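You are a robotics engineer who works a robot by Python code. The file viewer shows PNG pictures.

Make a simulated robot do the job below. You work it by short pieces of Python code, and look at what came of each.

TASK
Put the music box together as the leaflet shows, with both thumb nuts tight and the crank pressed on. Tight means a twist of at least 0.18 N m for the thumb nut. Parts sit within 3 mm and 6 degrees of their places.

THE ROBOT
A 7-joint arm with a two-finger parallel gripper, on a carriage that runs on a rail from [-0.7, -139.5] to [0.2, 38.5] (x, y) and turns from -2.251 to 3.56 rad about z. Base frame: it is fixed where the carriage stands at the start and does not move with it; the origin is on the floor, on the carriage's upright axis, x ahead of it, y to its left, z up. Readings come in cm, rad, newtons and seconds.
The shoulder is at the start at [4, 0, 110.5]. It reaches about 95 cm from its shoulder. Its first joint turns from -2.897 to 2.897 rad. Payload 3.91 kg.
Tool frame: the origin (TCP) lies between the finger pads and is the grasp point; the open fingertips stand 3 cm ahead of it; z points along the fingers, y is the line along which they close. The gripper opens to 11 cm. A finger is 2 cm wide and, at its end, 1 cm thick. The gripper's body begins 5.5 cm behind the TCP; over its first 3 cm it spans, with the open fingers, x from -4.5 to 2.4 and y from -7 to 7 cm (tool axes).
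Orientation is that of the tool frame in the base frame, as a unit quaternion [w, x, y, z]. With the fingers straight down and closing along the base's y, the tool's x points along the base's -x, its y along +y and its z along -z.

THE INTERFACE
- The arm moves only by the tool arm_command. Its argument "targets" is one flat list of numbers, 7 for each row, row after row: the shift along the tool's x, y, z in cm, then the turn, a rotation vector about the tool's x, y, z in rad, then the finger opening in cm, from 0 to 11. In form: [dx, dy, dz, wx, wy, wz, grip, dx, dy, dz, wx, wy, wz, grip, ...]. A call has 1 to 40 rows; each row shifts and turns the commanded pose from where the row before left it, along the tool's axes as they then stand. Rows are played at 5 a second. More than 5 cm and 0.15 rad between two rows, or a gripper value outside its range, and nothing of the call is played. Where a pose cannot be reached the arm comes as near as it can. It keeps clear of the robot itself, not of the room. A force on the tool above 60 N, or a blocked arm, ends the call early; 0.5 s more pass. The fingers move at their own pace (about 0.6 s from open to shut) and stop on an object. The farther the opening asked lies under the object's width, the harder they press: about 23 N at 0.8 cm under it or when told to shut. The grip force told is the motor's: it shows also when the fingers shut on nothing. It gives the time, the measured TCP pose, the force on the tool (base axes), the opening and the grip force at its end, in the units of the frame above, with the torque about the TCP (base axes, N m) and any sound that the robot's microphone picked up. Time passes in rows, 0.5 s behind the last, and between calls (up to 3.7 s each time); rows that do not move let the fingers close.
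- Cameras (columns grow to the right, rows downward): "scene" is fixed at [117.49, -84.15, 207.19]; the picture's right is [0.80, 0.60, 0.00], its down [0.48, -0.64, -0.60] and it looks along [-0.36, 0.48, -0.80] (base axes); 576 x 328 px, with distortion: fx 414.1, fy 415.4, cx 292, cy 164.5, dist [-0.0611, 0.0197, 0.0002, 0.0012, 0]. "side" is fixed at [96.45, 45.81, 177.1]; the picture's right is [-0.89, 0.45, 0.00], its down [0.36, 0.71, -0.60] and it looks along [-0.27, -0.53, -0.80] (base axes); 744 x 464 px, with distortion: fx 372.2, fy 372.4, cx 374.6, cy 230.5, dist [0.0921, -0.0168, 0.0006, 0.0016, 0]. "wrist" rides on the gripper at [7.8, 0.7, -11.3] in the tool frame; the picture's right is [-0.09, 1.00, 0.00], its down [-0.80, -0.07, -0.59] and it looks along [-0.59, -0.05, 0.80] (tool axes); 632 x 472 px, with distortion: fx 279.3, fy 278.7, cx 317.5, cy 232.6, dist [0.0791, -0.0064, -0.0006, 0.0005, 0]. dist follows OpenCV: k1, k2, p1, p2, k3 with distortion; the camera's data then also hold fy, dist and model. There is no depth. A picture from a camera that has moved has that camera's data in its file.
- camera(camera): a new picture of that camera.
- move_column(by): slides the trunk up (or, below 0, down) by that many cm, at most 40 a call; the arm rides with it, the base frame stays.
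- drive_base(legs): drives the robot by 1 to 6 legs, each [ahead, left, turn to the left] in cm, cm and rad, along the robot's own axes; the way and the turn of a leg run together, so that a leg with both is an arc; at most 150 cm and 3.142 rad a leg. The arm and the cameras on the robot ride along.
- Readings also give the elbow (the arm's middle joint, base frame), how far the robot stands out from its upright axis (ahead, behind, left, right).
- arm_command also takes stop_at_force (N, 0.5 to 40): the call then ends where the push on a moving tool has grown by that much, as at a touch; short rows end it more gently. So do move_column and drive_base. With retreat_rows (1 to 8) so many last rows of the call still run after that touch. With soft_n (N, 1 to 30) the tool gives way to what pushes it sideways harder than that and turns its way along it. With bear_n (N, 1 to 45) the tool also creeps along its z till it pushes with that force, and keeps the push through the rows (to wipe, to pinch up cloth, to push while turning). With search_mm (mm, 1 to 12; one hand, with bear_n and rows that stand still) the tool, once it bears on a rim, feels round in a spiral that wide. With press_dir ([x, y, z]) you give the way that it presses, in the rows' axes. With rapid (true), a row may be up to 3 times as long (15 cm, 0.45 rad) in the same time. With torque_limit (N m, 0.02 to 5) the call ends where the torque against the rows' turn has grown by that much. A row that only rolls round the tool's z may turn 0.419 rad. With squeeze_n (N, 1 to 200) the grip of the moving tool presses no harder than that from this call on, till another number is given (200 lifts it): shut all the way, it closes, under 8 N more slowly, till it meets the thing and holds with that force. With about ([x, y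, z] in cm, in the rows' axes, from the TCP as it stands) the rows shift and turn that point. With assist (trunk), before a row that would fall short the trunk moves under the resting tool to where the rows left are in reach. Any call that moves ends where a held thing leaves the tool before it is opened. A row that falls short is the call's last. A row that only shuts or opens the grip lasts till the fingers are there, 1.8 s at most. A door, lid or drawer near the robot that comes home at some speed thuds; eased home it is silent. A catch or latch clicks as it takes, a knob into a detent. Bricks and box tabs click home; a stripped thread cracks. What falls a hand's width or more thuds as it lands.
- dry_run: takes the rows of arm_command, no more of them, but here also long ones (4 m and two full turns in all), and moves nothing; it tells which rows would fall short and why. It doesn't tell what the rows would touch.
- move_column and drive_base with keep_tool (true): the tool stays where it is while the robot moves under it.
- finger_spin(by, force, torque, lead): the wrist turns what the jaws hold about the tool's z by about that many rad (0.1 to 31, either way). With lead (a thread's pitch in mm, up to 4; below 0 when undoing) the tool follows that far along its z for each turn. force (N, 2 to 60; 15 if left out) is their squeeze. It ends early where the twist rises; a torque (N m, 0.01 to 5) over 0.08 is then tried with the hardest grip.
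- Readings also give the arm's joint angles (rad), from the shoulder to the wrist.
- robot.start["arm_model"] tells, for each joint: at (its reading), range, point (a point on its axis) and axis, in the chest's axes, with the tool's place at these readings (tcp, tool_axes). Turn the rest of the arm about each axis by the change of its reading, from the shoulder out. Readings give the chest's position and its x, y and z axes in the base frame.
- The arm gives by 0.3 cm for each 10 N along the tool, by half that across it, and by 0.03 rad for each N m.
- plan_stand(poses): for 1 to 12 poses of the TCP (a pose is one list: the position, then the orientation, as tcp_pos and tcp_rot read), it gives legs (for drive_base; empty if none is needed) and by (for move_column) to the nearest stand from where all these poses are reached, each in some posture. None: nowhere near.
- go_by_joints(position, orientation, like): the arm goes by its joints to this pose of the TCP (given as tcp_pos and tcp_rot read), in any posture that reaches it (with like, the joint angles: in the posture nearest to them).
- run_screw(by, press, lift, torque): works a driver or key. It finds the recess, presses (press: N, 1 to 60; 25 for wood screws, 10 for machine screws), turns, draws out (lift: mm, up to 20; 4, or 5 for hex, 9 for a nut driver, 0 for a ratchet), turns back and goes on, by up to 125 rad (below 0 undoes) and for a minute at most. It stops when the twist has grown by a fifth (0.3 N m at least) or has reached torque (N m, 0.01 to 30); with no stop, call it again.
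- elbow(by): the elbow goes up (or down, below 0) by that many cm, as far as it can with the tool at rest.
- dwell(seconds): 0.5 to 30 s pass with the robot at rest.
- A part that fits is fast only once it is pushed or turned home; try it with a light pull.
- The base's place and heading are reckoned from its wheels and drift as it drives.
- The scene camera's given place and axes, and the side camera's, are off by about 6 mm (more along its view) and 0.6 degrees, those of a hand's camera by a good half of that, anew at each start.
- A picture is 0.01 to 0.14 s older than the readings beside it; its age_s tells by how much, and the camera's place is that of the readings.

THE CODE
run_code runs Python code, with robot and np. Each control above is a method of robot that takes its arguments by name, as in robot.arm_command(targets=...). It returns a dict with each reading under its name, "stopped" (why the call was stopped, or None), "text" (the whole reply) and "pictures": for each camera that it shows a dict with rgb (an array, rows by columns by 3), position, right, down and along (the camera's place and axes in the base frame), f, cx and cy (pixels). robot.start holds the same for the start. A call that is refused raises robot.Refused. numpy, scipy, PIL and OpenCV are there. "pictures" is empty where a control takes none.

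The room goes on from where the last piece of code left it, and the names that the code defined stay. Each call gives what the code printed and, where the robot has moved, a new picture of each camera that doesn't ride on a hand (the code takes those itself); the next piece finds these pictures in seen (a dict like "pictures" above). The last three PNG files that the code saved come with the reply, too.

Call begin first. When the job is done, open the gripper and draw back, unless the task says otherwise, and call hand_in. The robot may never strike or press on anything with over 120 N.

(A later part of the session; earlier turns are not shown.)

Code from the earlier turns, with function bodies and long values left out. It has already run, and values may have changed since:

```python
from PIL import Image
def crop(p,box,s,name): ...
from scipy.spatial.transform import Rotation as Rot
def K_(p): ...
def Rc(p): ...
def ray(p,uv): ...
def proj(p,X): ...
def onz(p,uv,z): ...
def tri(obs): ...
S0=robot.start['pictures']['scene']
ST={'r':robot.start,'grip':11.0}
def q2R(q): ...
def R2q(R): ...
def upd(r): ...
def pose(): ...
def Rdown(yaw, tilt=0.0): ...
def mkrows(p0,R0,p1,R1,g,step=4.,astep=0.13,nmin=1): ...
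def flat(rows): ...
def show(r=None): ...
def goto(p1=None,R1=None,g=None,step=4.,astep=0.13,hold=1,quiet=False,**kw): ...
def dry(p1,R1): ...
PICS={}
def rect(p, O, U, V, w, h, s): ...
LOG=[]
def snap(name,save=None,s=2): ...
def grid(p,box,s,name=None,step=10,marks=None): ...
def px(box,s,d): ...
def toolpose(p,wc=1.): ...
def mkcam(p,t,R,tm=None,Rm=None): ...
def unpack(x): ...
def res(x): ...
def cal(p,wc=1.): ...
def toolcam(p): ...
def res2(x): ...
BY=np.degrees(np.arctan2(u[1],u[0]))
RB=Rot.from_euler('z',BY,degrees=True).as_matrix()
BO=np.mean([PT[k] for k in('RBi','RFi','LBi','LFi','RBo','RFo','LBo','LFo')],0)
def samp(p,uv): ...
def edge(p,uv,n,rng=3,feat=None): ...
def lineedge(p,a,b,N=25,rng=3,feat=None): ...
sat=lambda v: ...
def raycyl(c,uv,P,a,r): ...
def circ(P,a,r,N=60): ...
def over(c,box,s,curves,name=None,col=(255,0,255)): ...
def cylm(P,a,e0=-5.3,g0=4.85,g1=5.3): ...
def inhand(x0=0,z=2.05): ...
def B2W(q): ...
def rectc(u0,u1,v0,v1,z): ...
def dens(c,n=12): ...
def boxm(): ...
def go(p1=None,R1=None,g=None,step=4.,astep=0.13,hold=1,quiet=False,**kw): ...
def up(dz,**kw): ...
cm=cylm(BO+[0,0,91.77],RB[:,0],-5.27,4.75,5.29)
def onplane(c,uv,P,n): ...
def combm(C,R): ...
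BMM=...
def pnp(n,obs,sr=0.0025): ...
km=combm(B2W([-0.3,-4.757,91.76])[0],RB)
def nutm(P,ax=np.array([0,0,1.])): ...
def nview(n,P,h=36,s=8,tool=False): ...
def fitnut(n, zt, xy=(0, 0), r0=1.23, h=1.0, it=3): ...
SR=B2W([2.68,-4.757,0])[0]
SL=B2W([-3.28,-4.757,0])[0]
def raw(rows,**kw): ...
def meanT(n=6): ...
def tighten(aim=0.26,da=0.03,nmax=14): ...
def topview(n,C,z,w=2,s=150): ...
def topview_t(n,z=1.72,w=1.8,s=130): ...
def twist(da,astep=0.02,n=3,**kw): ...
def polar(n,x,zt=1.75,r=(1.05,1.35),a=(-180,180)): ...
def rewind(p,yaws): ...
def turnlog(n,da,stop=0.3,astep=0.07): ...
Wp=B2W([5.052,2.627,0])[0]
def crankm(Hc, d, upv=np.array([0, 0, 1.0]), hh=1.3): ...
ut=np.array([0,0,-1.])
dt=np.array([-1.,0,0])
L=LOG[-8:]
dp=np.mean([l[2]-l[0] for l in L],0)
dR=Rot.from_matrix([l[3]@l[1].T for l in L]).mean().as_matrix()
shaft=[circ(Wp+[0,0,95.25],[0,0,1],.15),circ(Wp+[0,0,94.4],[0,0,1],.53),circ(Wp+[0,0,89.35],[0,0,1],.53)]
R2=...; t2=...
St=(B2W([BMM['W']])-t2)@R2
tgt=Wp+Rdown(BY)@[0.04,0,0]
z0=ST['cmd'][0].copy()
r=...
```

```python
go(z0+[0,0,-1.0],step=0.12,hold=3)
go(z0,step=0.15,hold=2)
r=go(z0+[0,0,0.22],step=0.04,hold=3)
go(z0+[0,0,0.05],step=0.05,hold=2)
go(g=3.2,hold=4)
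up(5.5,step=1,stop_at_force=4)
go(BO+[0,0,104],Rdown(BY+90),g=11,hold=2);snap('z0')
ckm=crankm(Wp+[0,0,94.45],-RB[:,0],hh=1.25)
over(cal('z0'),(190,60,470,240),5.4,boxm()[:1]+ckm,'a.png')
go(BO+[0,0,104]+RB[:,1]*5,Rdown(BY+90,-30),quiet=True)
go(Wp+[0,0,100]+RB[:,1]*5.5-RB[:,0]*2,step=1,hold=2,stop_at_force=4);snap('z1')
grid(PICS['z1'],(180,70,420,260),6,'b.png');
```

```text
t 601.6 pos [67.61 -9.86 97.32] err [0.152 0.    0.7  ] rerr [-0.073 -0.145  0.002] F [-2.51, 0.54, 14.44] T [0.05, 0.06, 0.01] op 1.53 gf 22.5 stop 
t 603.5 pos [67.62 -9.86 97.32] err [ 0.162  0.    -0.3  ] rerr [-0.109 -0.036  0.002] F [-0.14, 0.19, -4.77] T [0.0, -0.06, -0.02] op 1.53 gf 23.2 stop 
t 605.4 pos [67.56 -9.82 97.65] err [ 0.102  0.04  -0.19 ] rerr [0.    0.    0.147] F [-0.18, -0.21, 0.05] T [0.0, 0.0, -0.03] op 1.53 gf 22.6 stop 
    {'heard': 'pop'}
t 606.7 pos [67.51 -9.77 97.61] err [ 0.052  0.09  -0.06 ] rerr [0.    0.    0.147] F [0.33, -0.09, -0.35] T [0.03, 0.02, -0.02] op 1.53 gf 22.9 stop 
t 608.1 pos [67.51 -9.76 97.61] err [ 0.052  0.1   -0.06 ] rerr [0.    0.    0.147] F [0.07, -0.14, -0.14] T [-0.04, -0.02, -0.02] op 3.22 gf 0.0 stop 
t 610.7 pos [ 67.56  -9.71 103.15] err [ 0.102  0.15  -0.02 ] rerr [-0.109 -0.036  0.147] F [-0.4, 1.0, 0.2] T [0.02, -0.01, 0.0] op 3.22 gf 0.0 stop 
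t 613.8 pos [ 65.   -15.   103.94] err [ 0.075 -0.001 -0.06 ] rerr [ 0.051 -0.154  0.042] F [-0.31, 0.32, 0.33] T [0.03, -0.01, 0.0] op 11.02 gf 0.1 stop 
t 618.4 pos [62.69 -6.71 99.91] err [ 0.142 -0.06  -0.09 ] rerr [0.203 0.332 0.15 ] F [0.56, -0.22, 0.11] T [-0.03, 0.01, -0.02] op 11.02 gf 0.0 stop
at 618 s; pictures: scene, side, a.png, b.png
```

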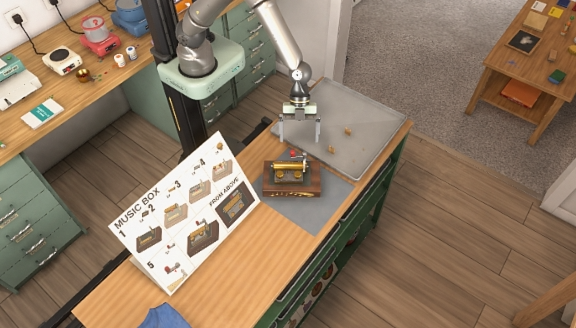

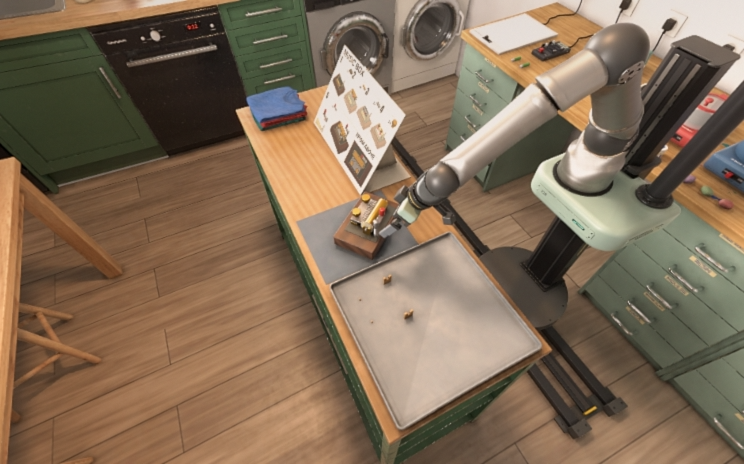

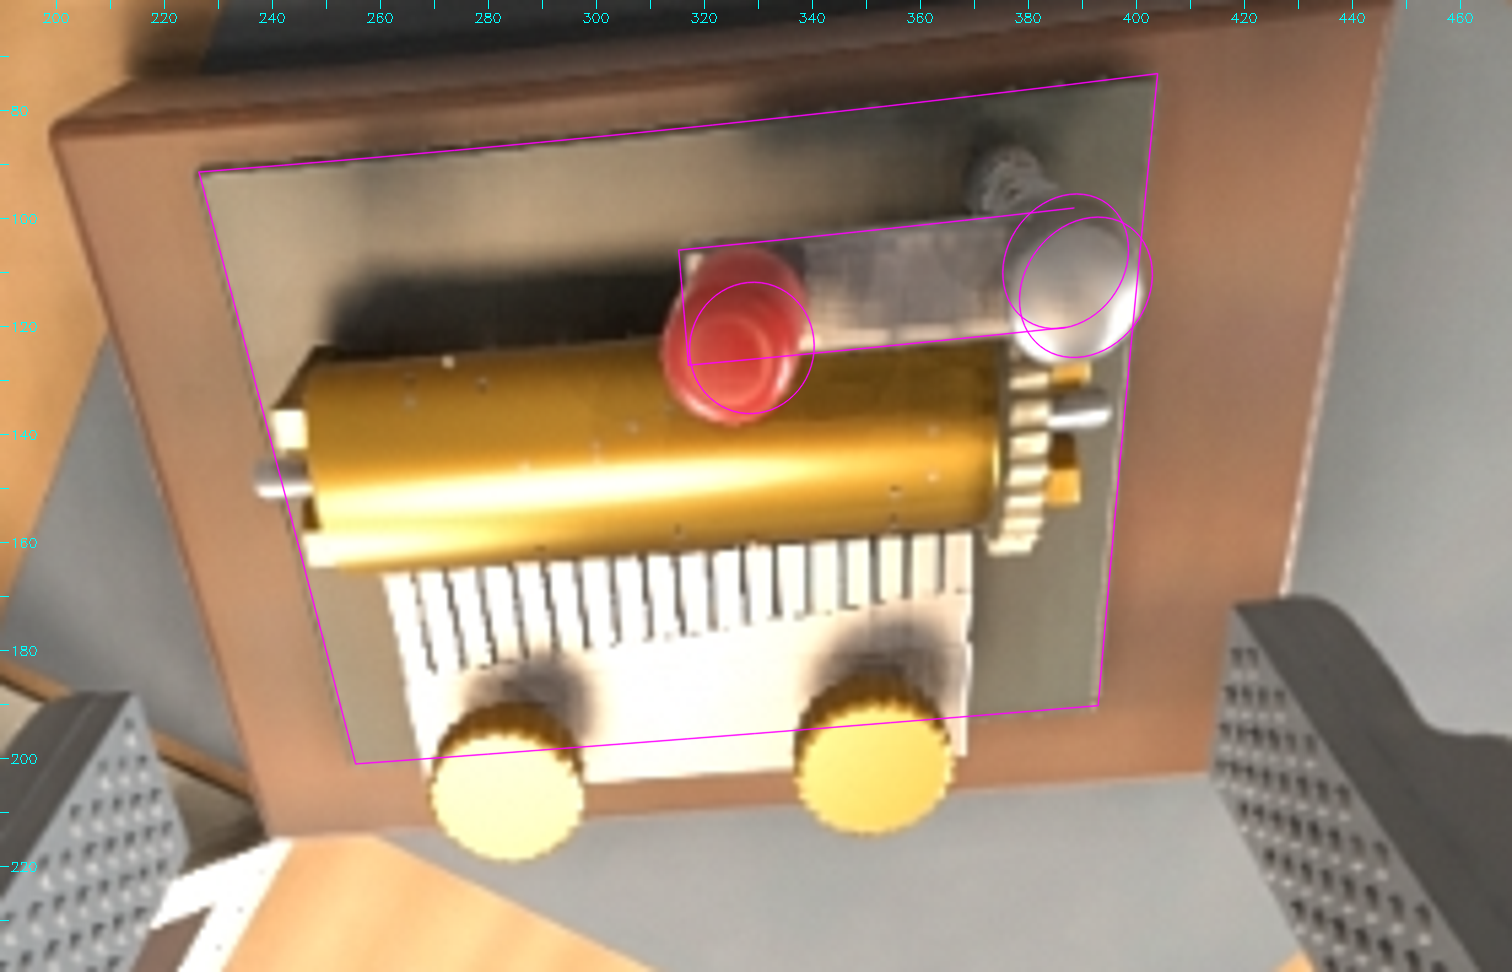

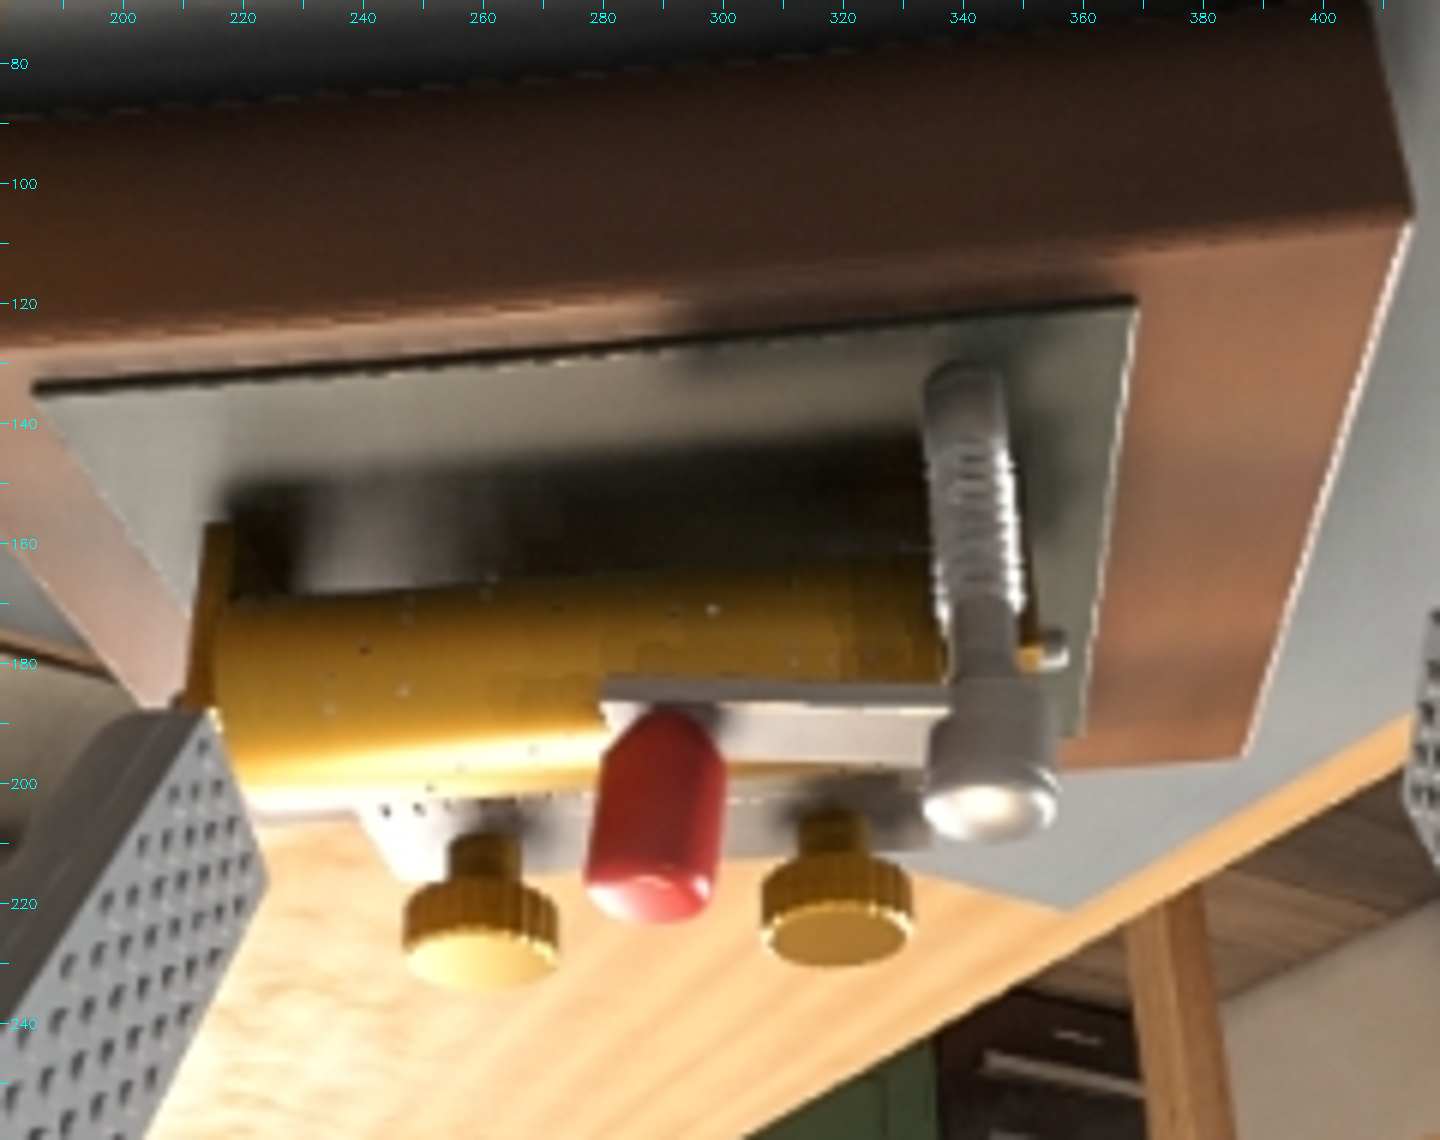

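```python
t2,R2=pnp('z1',px((180,70),6,dict(P_LB=(32,394),P_RB=(1138,307),P_RF=(1085,737))),sr=0.003)
c1=mkcam(PICS['z1'],t2,R2)
t2,R2=pnp('z0',px((190,60),5.4,dict(P_LB=(199,172),P_RB=(1157,76),P_RF=(1098,706))),sr=0.003)
c0=mkcam(PICS['z0'],t2,R2)
def W2B(X): return RB.T@(X-BO)
for nm,a,b in(('knob',(733,362),(650,897)),('hub',(1078,297),(990,808)),('armend',(684,253),(602,703))):
    X,e=tri([(c0,px((190,60),5.4,{0:a})[0]),(c1,px((180,70),6,{0:b})[0])]);print(nm,W2B(X),e)
X,e=tri([(cal('w0'),(313.7,181.8)),(cal('w1'),(315,183)),(cal('w2'),(301.3,45.3))]);print('collar',W2B(X),e)
over(c1,(260,120,380,240),9,crankm(Wp+[0,0,94.5],-RB[:,0],hh=1.25)+shaft,'a.png');
```

```text
z1 pose-cmd [ 0.053  0.01  -0.133] [0.082 0.205 0.242] rms px 0.17883180508650107
z0 pose-cmd [-0.011  0.032 -0.057] [ 0.027 -0.119  0.115] rms px 0.08868544868352184
knob [ 0.808  2.469 96.543] [0.02 0.02]
hub [ 4.942  2.579 95.728] [0.026 0.026]
armend [ 0.309  3.158 94.209] [0.008 0.008]
collar [ 5.047  2.565 94.299] [0.047 0.066 0.059]
at 618 s; pictures: a.png
```

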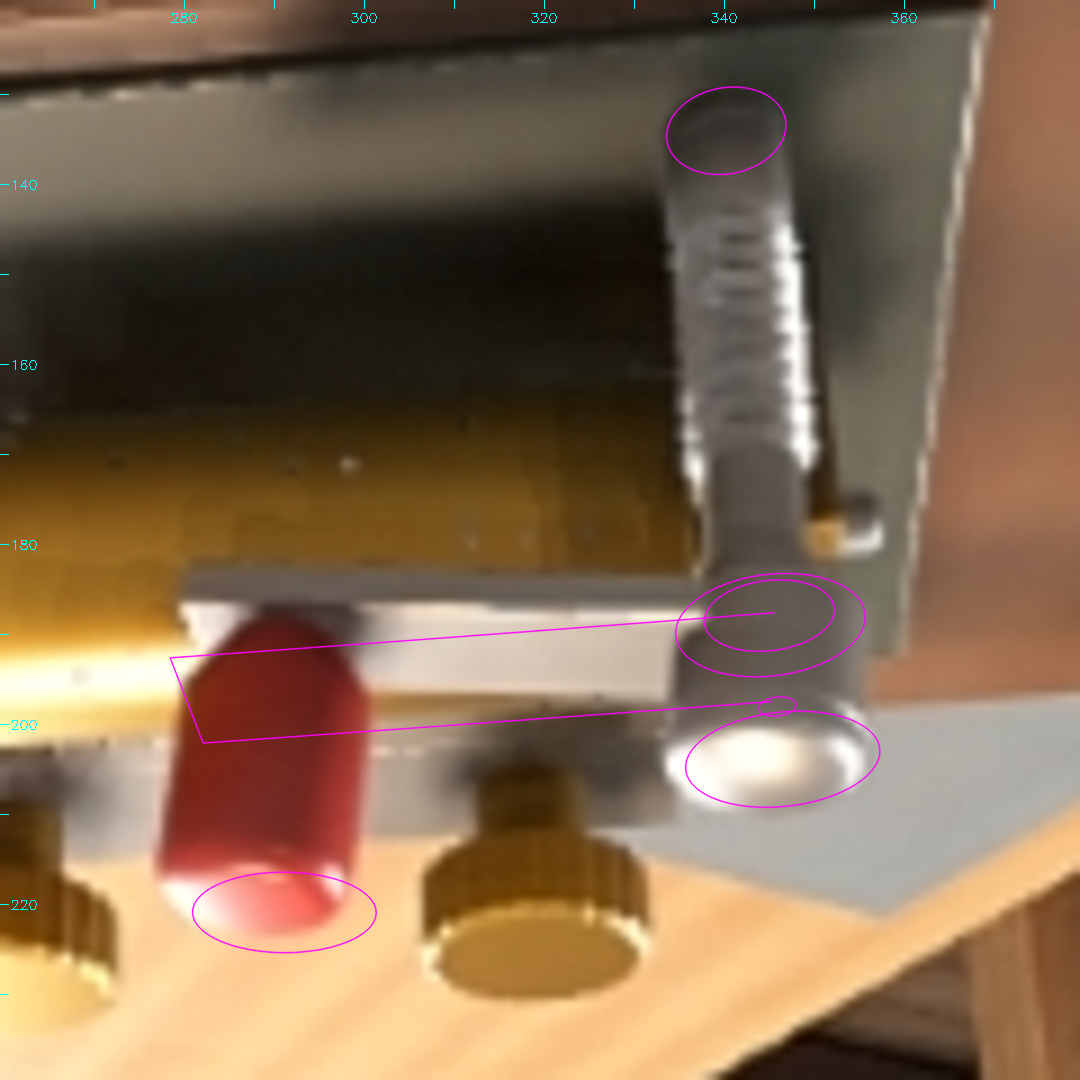

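```python
go(ST['cmd'][0]+[0,0,5],step=2,quiet=True)
go(Wp+[0,0,105],Rdown(BY+90),quiet=True)
Rl=Rdown(BY+1,6);Hb=Wp+[0,0,94.45]
go(Hb-Rl[:,2]*7,Rl,g=3.4,hold=3)
go(Hb-Rl[:,2]*3.2,step=0.5,hold=2,stop_at_force=2.5);snap('y0')
b=(275,140,385,280);Image.fromarray(np.hstack([over(toolcam('y0'),b,7,crankm(np.array([0,0,3.2]),dt,ut,1.25)),over(cal('y0'),b,7,boxm()[:-1]+shaft)])).save('a.png')
```

```text
t 624.0 pos [ 66.89 -10.34 101.25] err [ 0.045 -0.011 -0.162] rerr [0.132 0.35  0.288] F [-0.14, 0.27, -0.15] T [0.04, -0.01, 0.0] op 3.44 gf 0.0 stop 
t 626.2 pos [ 67.29 -10.12  97.46] err [ 0.13  -0.032 -0.172] rerr [0.271 0.276 0.4  ] F [-0.08, 0.13, 0.3] T [0.01, -0.03, 0.0] op 3.44 gf 0.1 stop
at 626 s; pictures: scene, side, a.png
```

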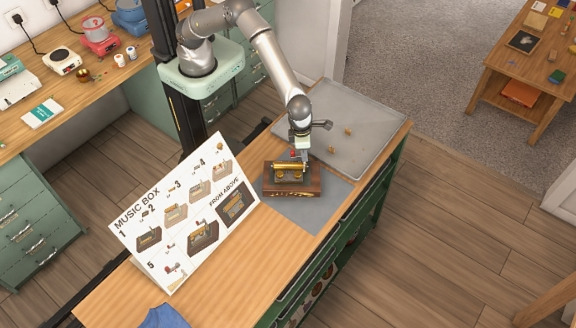

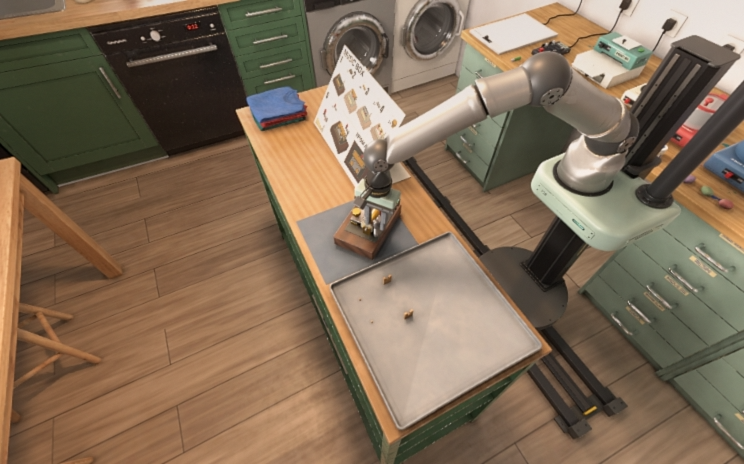

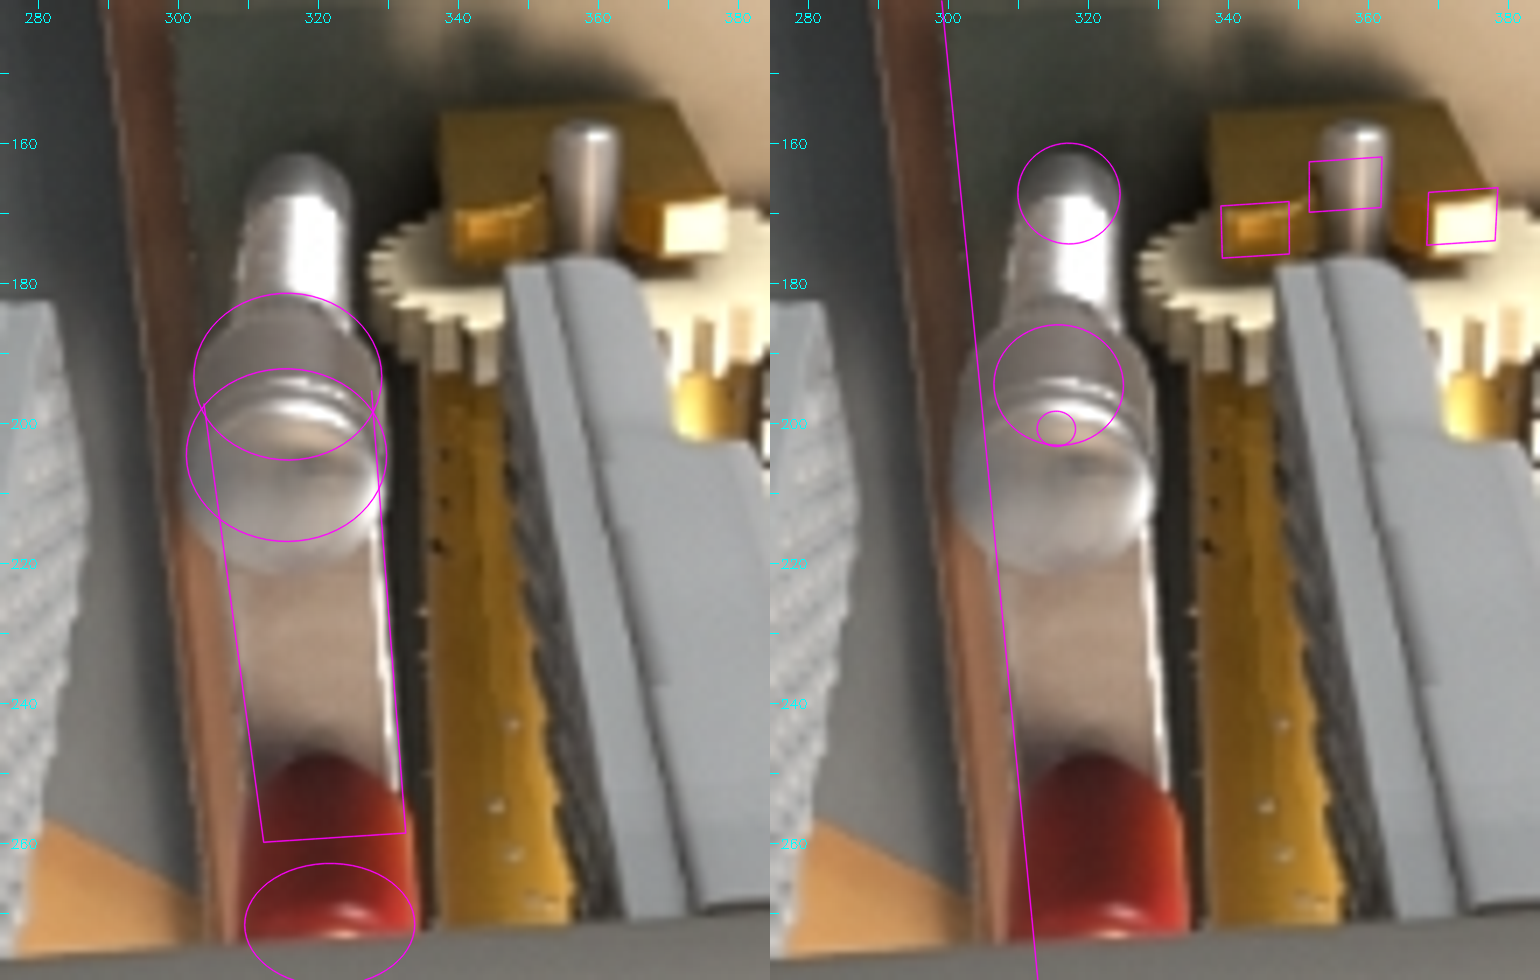

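```python
go(g=2.0,hold=2,quiet=True);go(g=0,hold=5);snap('y1')
Rv=Rdown(BY-0.2)
go(Hb+[0,0,0.12]-Rv[:,2]*3.2,Rv,step=0.08,astep=0.02,hold=3);snap('y2')
z1=ST['cmd'][0].copy()
r=go(z1+[0,0,-0.8],step=0.06,hold=0,stop_at_force=5);snap('y3')
b=(280,140,360,280);Image.fromarray(np.hstack([over(toolcam(n),b,6,crankm(np.array([0,0,3.13]),dt,ut,1.25)) for n in('y1','y2','y3')])).save('a.png')
```

```text
t 628.8 pos [ 67.29 -10.11  97.47] err [ 0.13  -0.022 -0.162] rerr [ 0.184  0.253 -0.075] F [-0.17, 0.28, 0.02] T [0.0, 0.01, 0.0] op 1.52 gf 23.4 stop 
t 630.7 pos [67.51 -9.89 97.59] err [ 0.084 -0.006 -0.18 ] rerr [ 0.145 -0.073  0.093] F [-0.14, -0.08, 0.23] T [0.01, -0.02, -0.02] op 1.52 gf 23.5 stop 
t 633.2 pos [67.47 -9.86 97.48] err [0.044 0.024 0.   ] rerr [ 0.145 -0.073  0.093] F [-0.5, 1.1, 0.7] T [-0.02, 0.03, -0.01] op 1.52 gf 23.2 stop stopped in row 10: the force on the tool changed by as much as was asked; the commanded pose now lies on the row's line, as far along as the tool got
    {'heard': 'snap'}
at 633 s; pictures: scene, side, a.png
```

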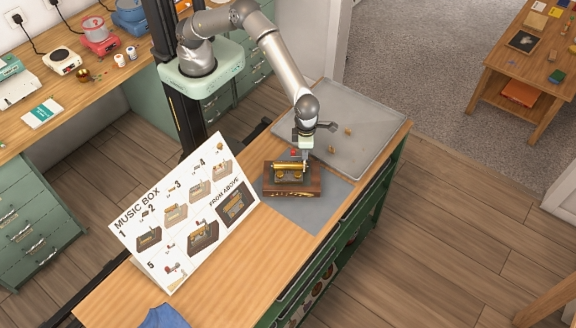

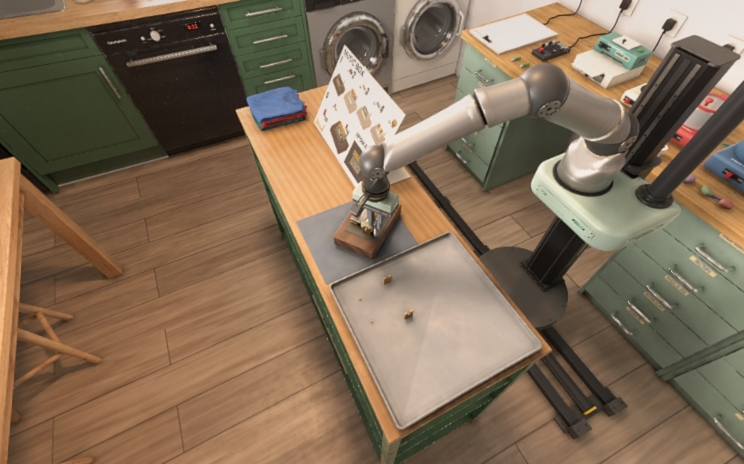

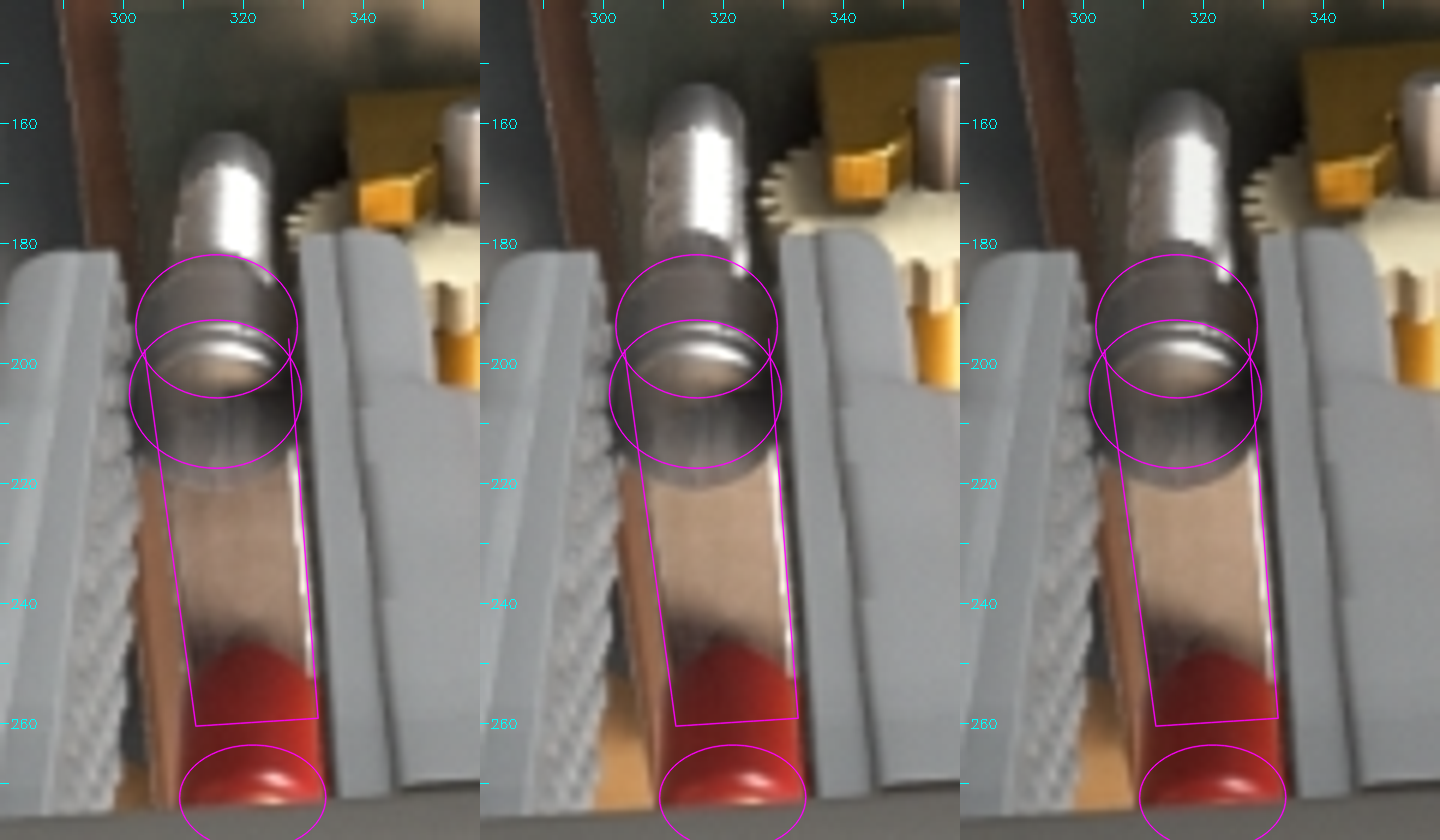

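```python
z2=ST['cmd'][0].copy()
go(z2+[0,0,-0.33],step=0.07,hold=3)
go(z2+[0,0,-0.1],step=0.08,hold=2)
go(g=3.4,hold=4)
up(5.5,step=1,stop_at_force=3)
go(BO+[0,0,104],Rdown(BY+90),g=11,hold=2);snap('z2')
go(BO+[0,0,104]+RB[:,1]*5,Rdown(BY+90,-30),quiet=True)
go(Wp+[0,0,100]+RB[:,1]*5.5-RB[:,0]*2,step=1,hold=2,stop_at_force=4);snap('z3')
ckm=crankm(Wp+[0,0,94.47],-RB[:,0],hh=1.25)
over(cal('z2'),(190,60,470,240),5.4,boxm()[:1]+ckm,'a.png')
over(cal('z3'),(180,70,420,260),6,boxm()[:1]+ckm,'b.png');
```

```text
t 634.9 pos [67.47 -9.86 97.48] err [0.044 0.024 0.33 ] rerr [ 0.071 -0.218  0.093] F [-0.54, 0.61, 8.17] T [0.01, 0.09, -0.02] op 1.52 gf 22.9 stop 
t 636.0 pos [67.47 -9.86 97.48] err [0.044 0.024 0.1  ] rerr [ 0.036 -0.109  0.093] F [-0.17, 0.44, 3.92] T [0.03, 0.03, -0.02] op 1.52 gf 23.1 stop 
t 637.8 pos [67.47 -9.86 97.48] err [0.044 0.024 0.1  ] rerr [ 0.036 -0.109  0.093] F [0.17, 0.13, 0.0] T [0.02, 0.04, 0.01] op 3.42 gf 0.1 stop 
t 640.5 pos [ 67.5   -9.91 102.78] err [ 0.074 -0.026 -0.1  ] rerr [ 0.036 -0.109  0.093] F [-0.5, -0.2, 0.3] T [0.01, -0.02, 0.03] op 3.42 gf 0.1 stop 
t 643.5 pos [ 65.07 -14.97 104.03] err [0.145 0.029 0.03 ] rerr [-0.052 -0.102  0.196] F [-0.45, 0.01, 0.05] T [0.0, 0.01, 0.01] op 11.0 gf 0.2 stop 
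t 648.0 pos [ 62.67  -6.62 100.06] err [0.122 0.03  0.06 ] rerr [0.325 0.147 0.315] F [-0.25, 0.06, -0.04] T [-0.01, -0.02, -0.01] op 11.0 gf 0.1 stop
at 648 s; pictures: scene, side, a.png, b.png
```

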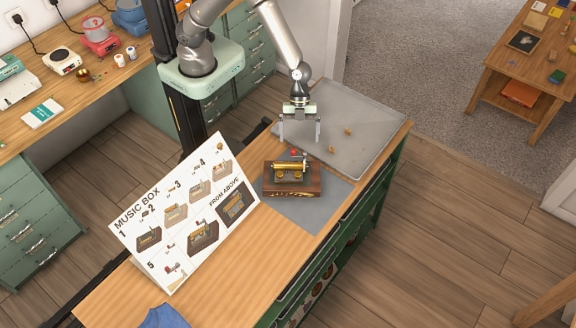

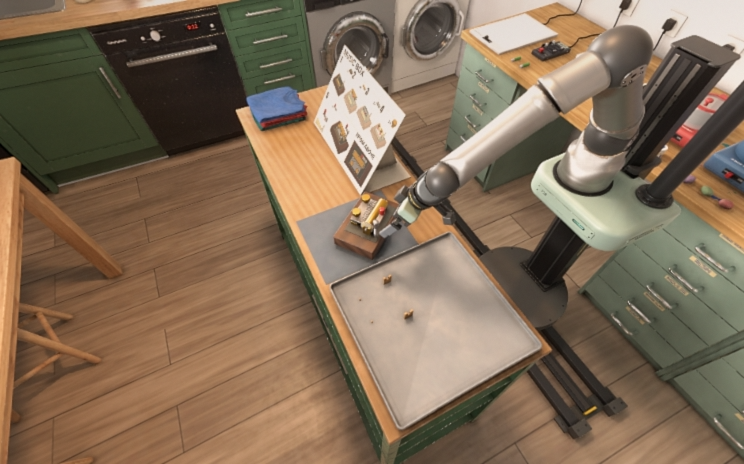

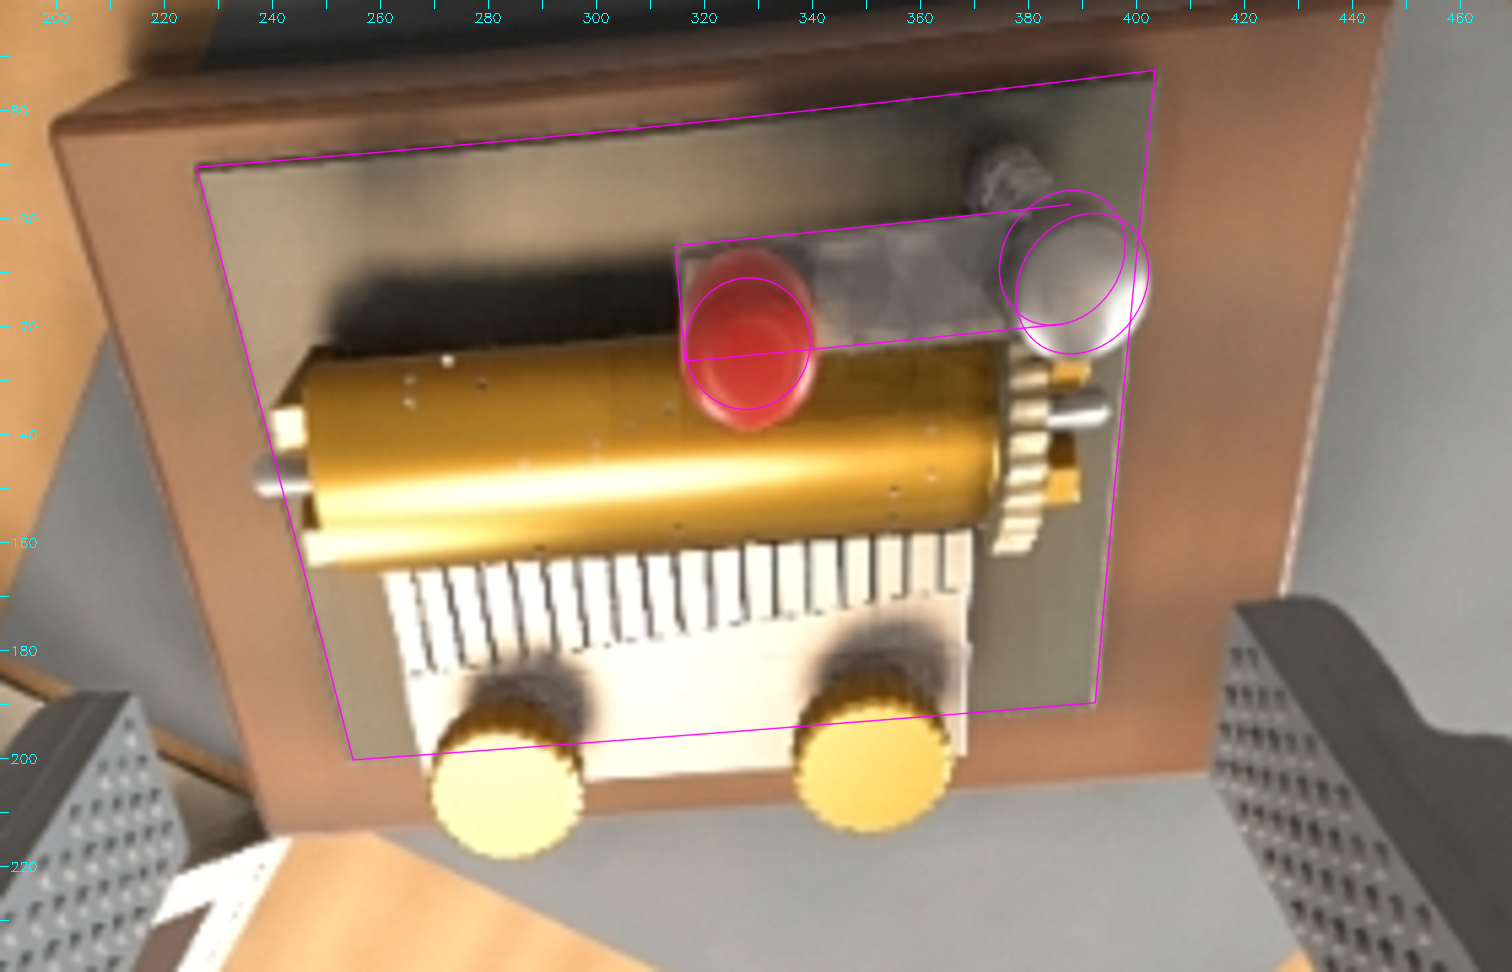

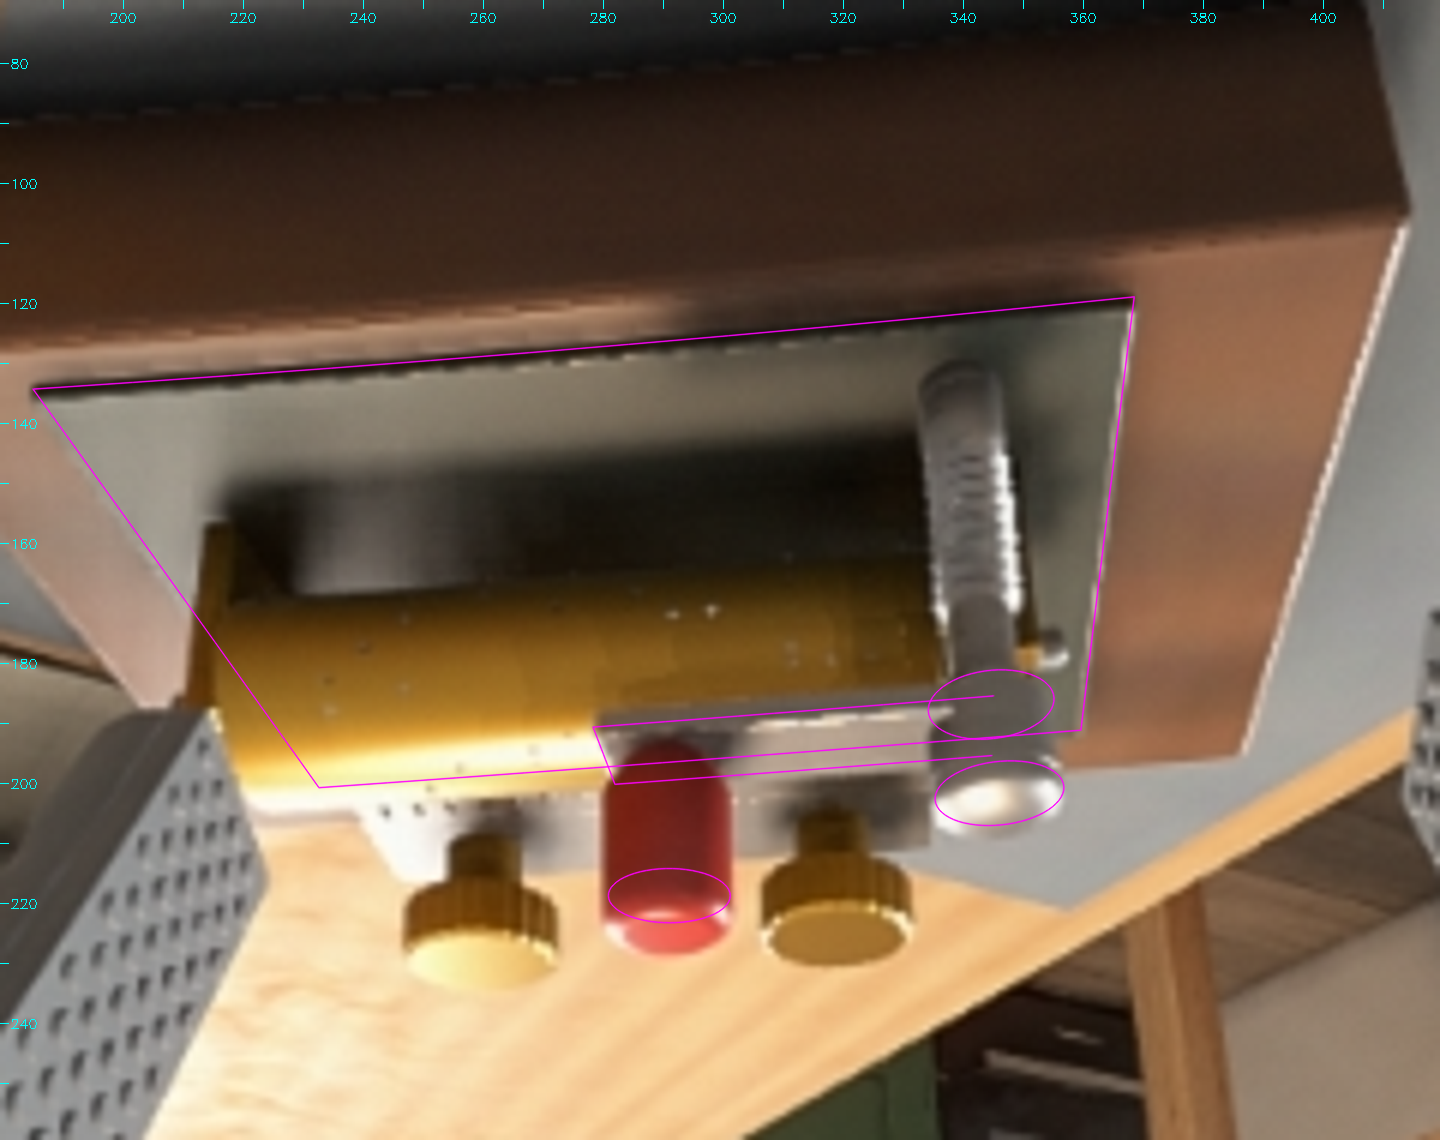

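```python
go(ST['cmd'][0]+[0,0,6],step=2,quiet=True)
go(BO+[0,0,106],Rdown(BY+90),quiet=True)
go(BO+[0,0,104]-RB[:,1]*2,Rdown(BY+180),hold=2);snap('e0')
over(cal('e0'),(220,20,440,240),5,boxm()[:1]+km+cm+ckm+nutm(SL+[0,0,93.86])[:1]+nutm(SR+[0,0,93.86])[:1],'a.png')
up(12,quiet=True)
go([42,0,122],Rdown(180),hold=2)
r=upd(robot.dwell(seconds=2));print(r['text'])
sc=robot.camera(camera='scene')['pictures']['scene'];sd=robot.camera(camera='side')['pictures']['side']
Image.fromarray(np.hstack([grid(S0,(100,60,420,300),2.4),grid(sc,(100,60,420,300),2.4)])).save('b.png')
```

```text
t 653.8 pos [ 66.24 -16.59 103.98] err [ 0.127  0.018 -0.02 ] rerr [-0.036  0.109 -0.107] F [0.28, -0.1, -0.01] T [-0.01, -0.05, 0.03] op 11.0 gf 0.1 stop 
t 657.4 pos [ 41.98   0.04 122.07] err [-0.02  0.04  0.07] rerr [ 0.229 -0.115  0.   ] F [-0.37, 0.05, 0.14] T [0.02, -0.01, 0.02] op 11.0 gf 0.0 stop 
time_s: 659.4
tcp_pos: [42.03, -0.0, 122.05]
tcp_rot: [0.001, 0.0, 1.0, 0.002]
force: [1.1, -0.3, 0.1]
mean force: [-0.12, 0.11, 0.23]
wrist_torque: [-0.03, 0.01, -0.01]
opening: 11.0
grip_force: 0.0
joint angles: [0.368, -0.037, 0.309, 1.885, 0.016, 1.29, -0.065]
elbow: [6.59, 1.97, 148.65]
trunk travel left (down, up): [-55.1, 3.9]
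robot x, y, heading: [-0.16, 1.84, 0.002]
stands out: [46.6, 20.9, 57.7, 162.4]
chest position: [-0.05, 1.78, 110.74]
chest axes: [[1.0, -0.0014, 0.0], [0.0014, 1.0, 0.0], [0.0, 0.0, 1.0]]
at 659 s; pictures: scene, side, a.png, b.png
```

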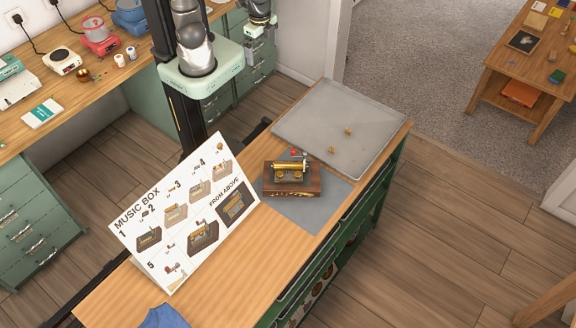

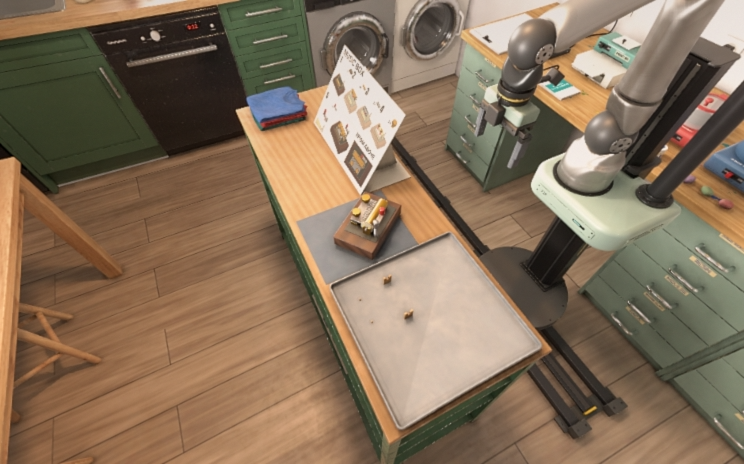

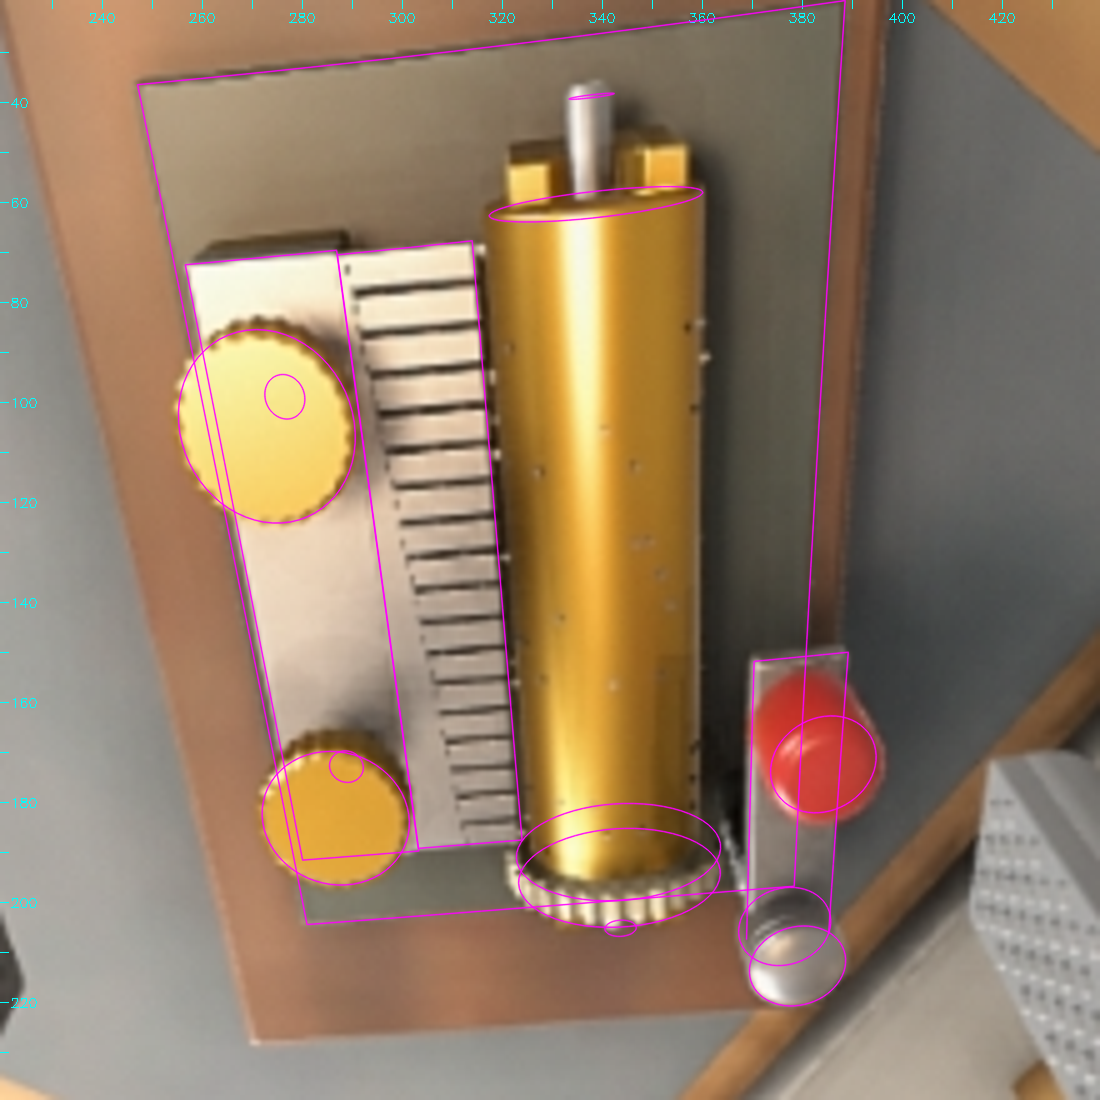

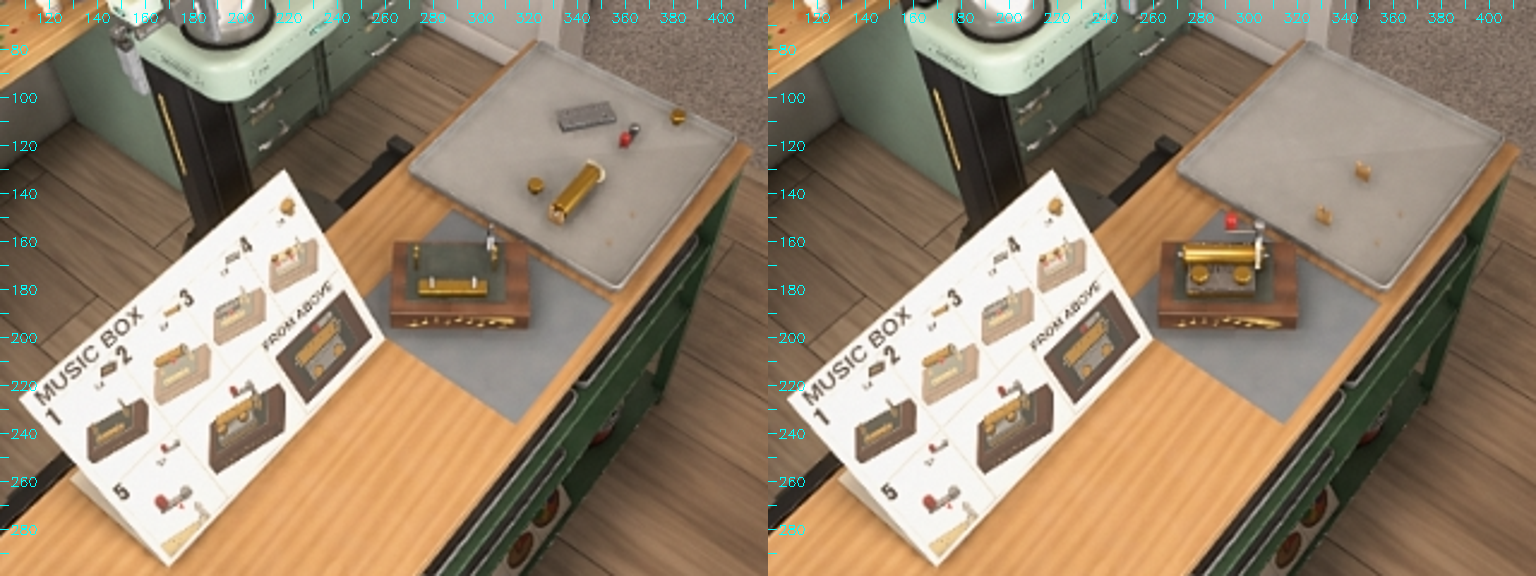

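Request:
hand_in()

```text
Handed in.
```

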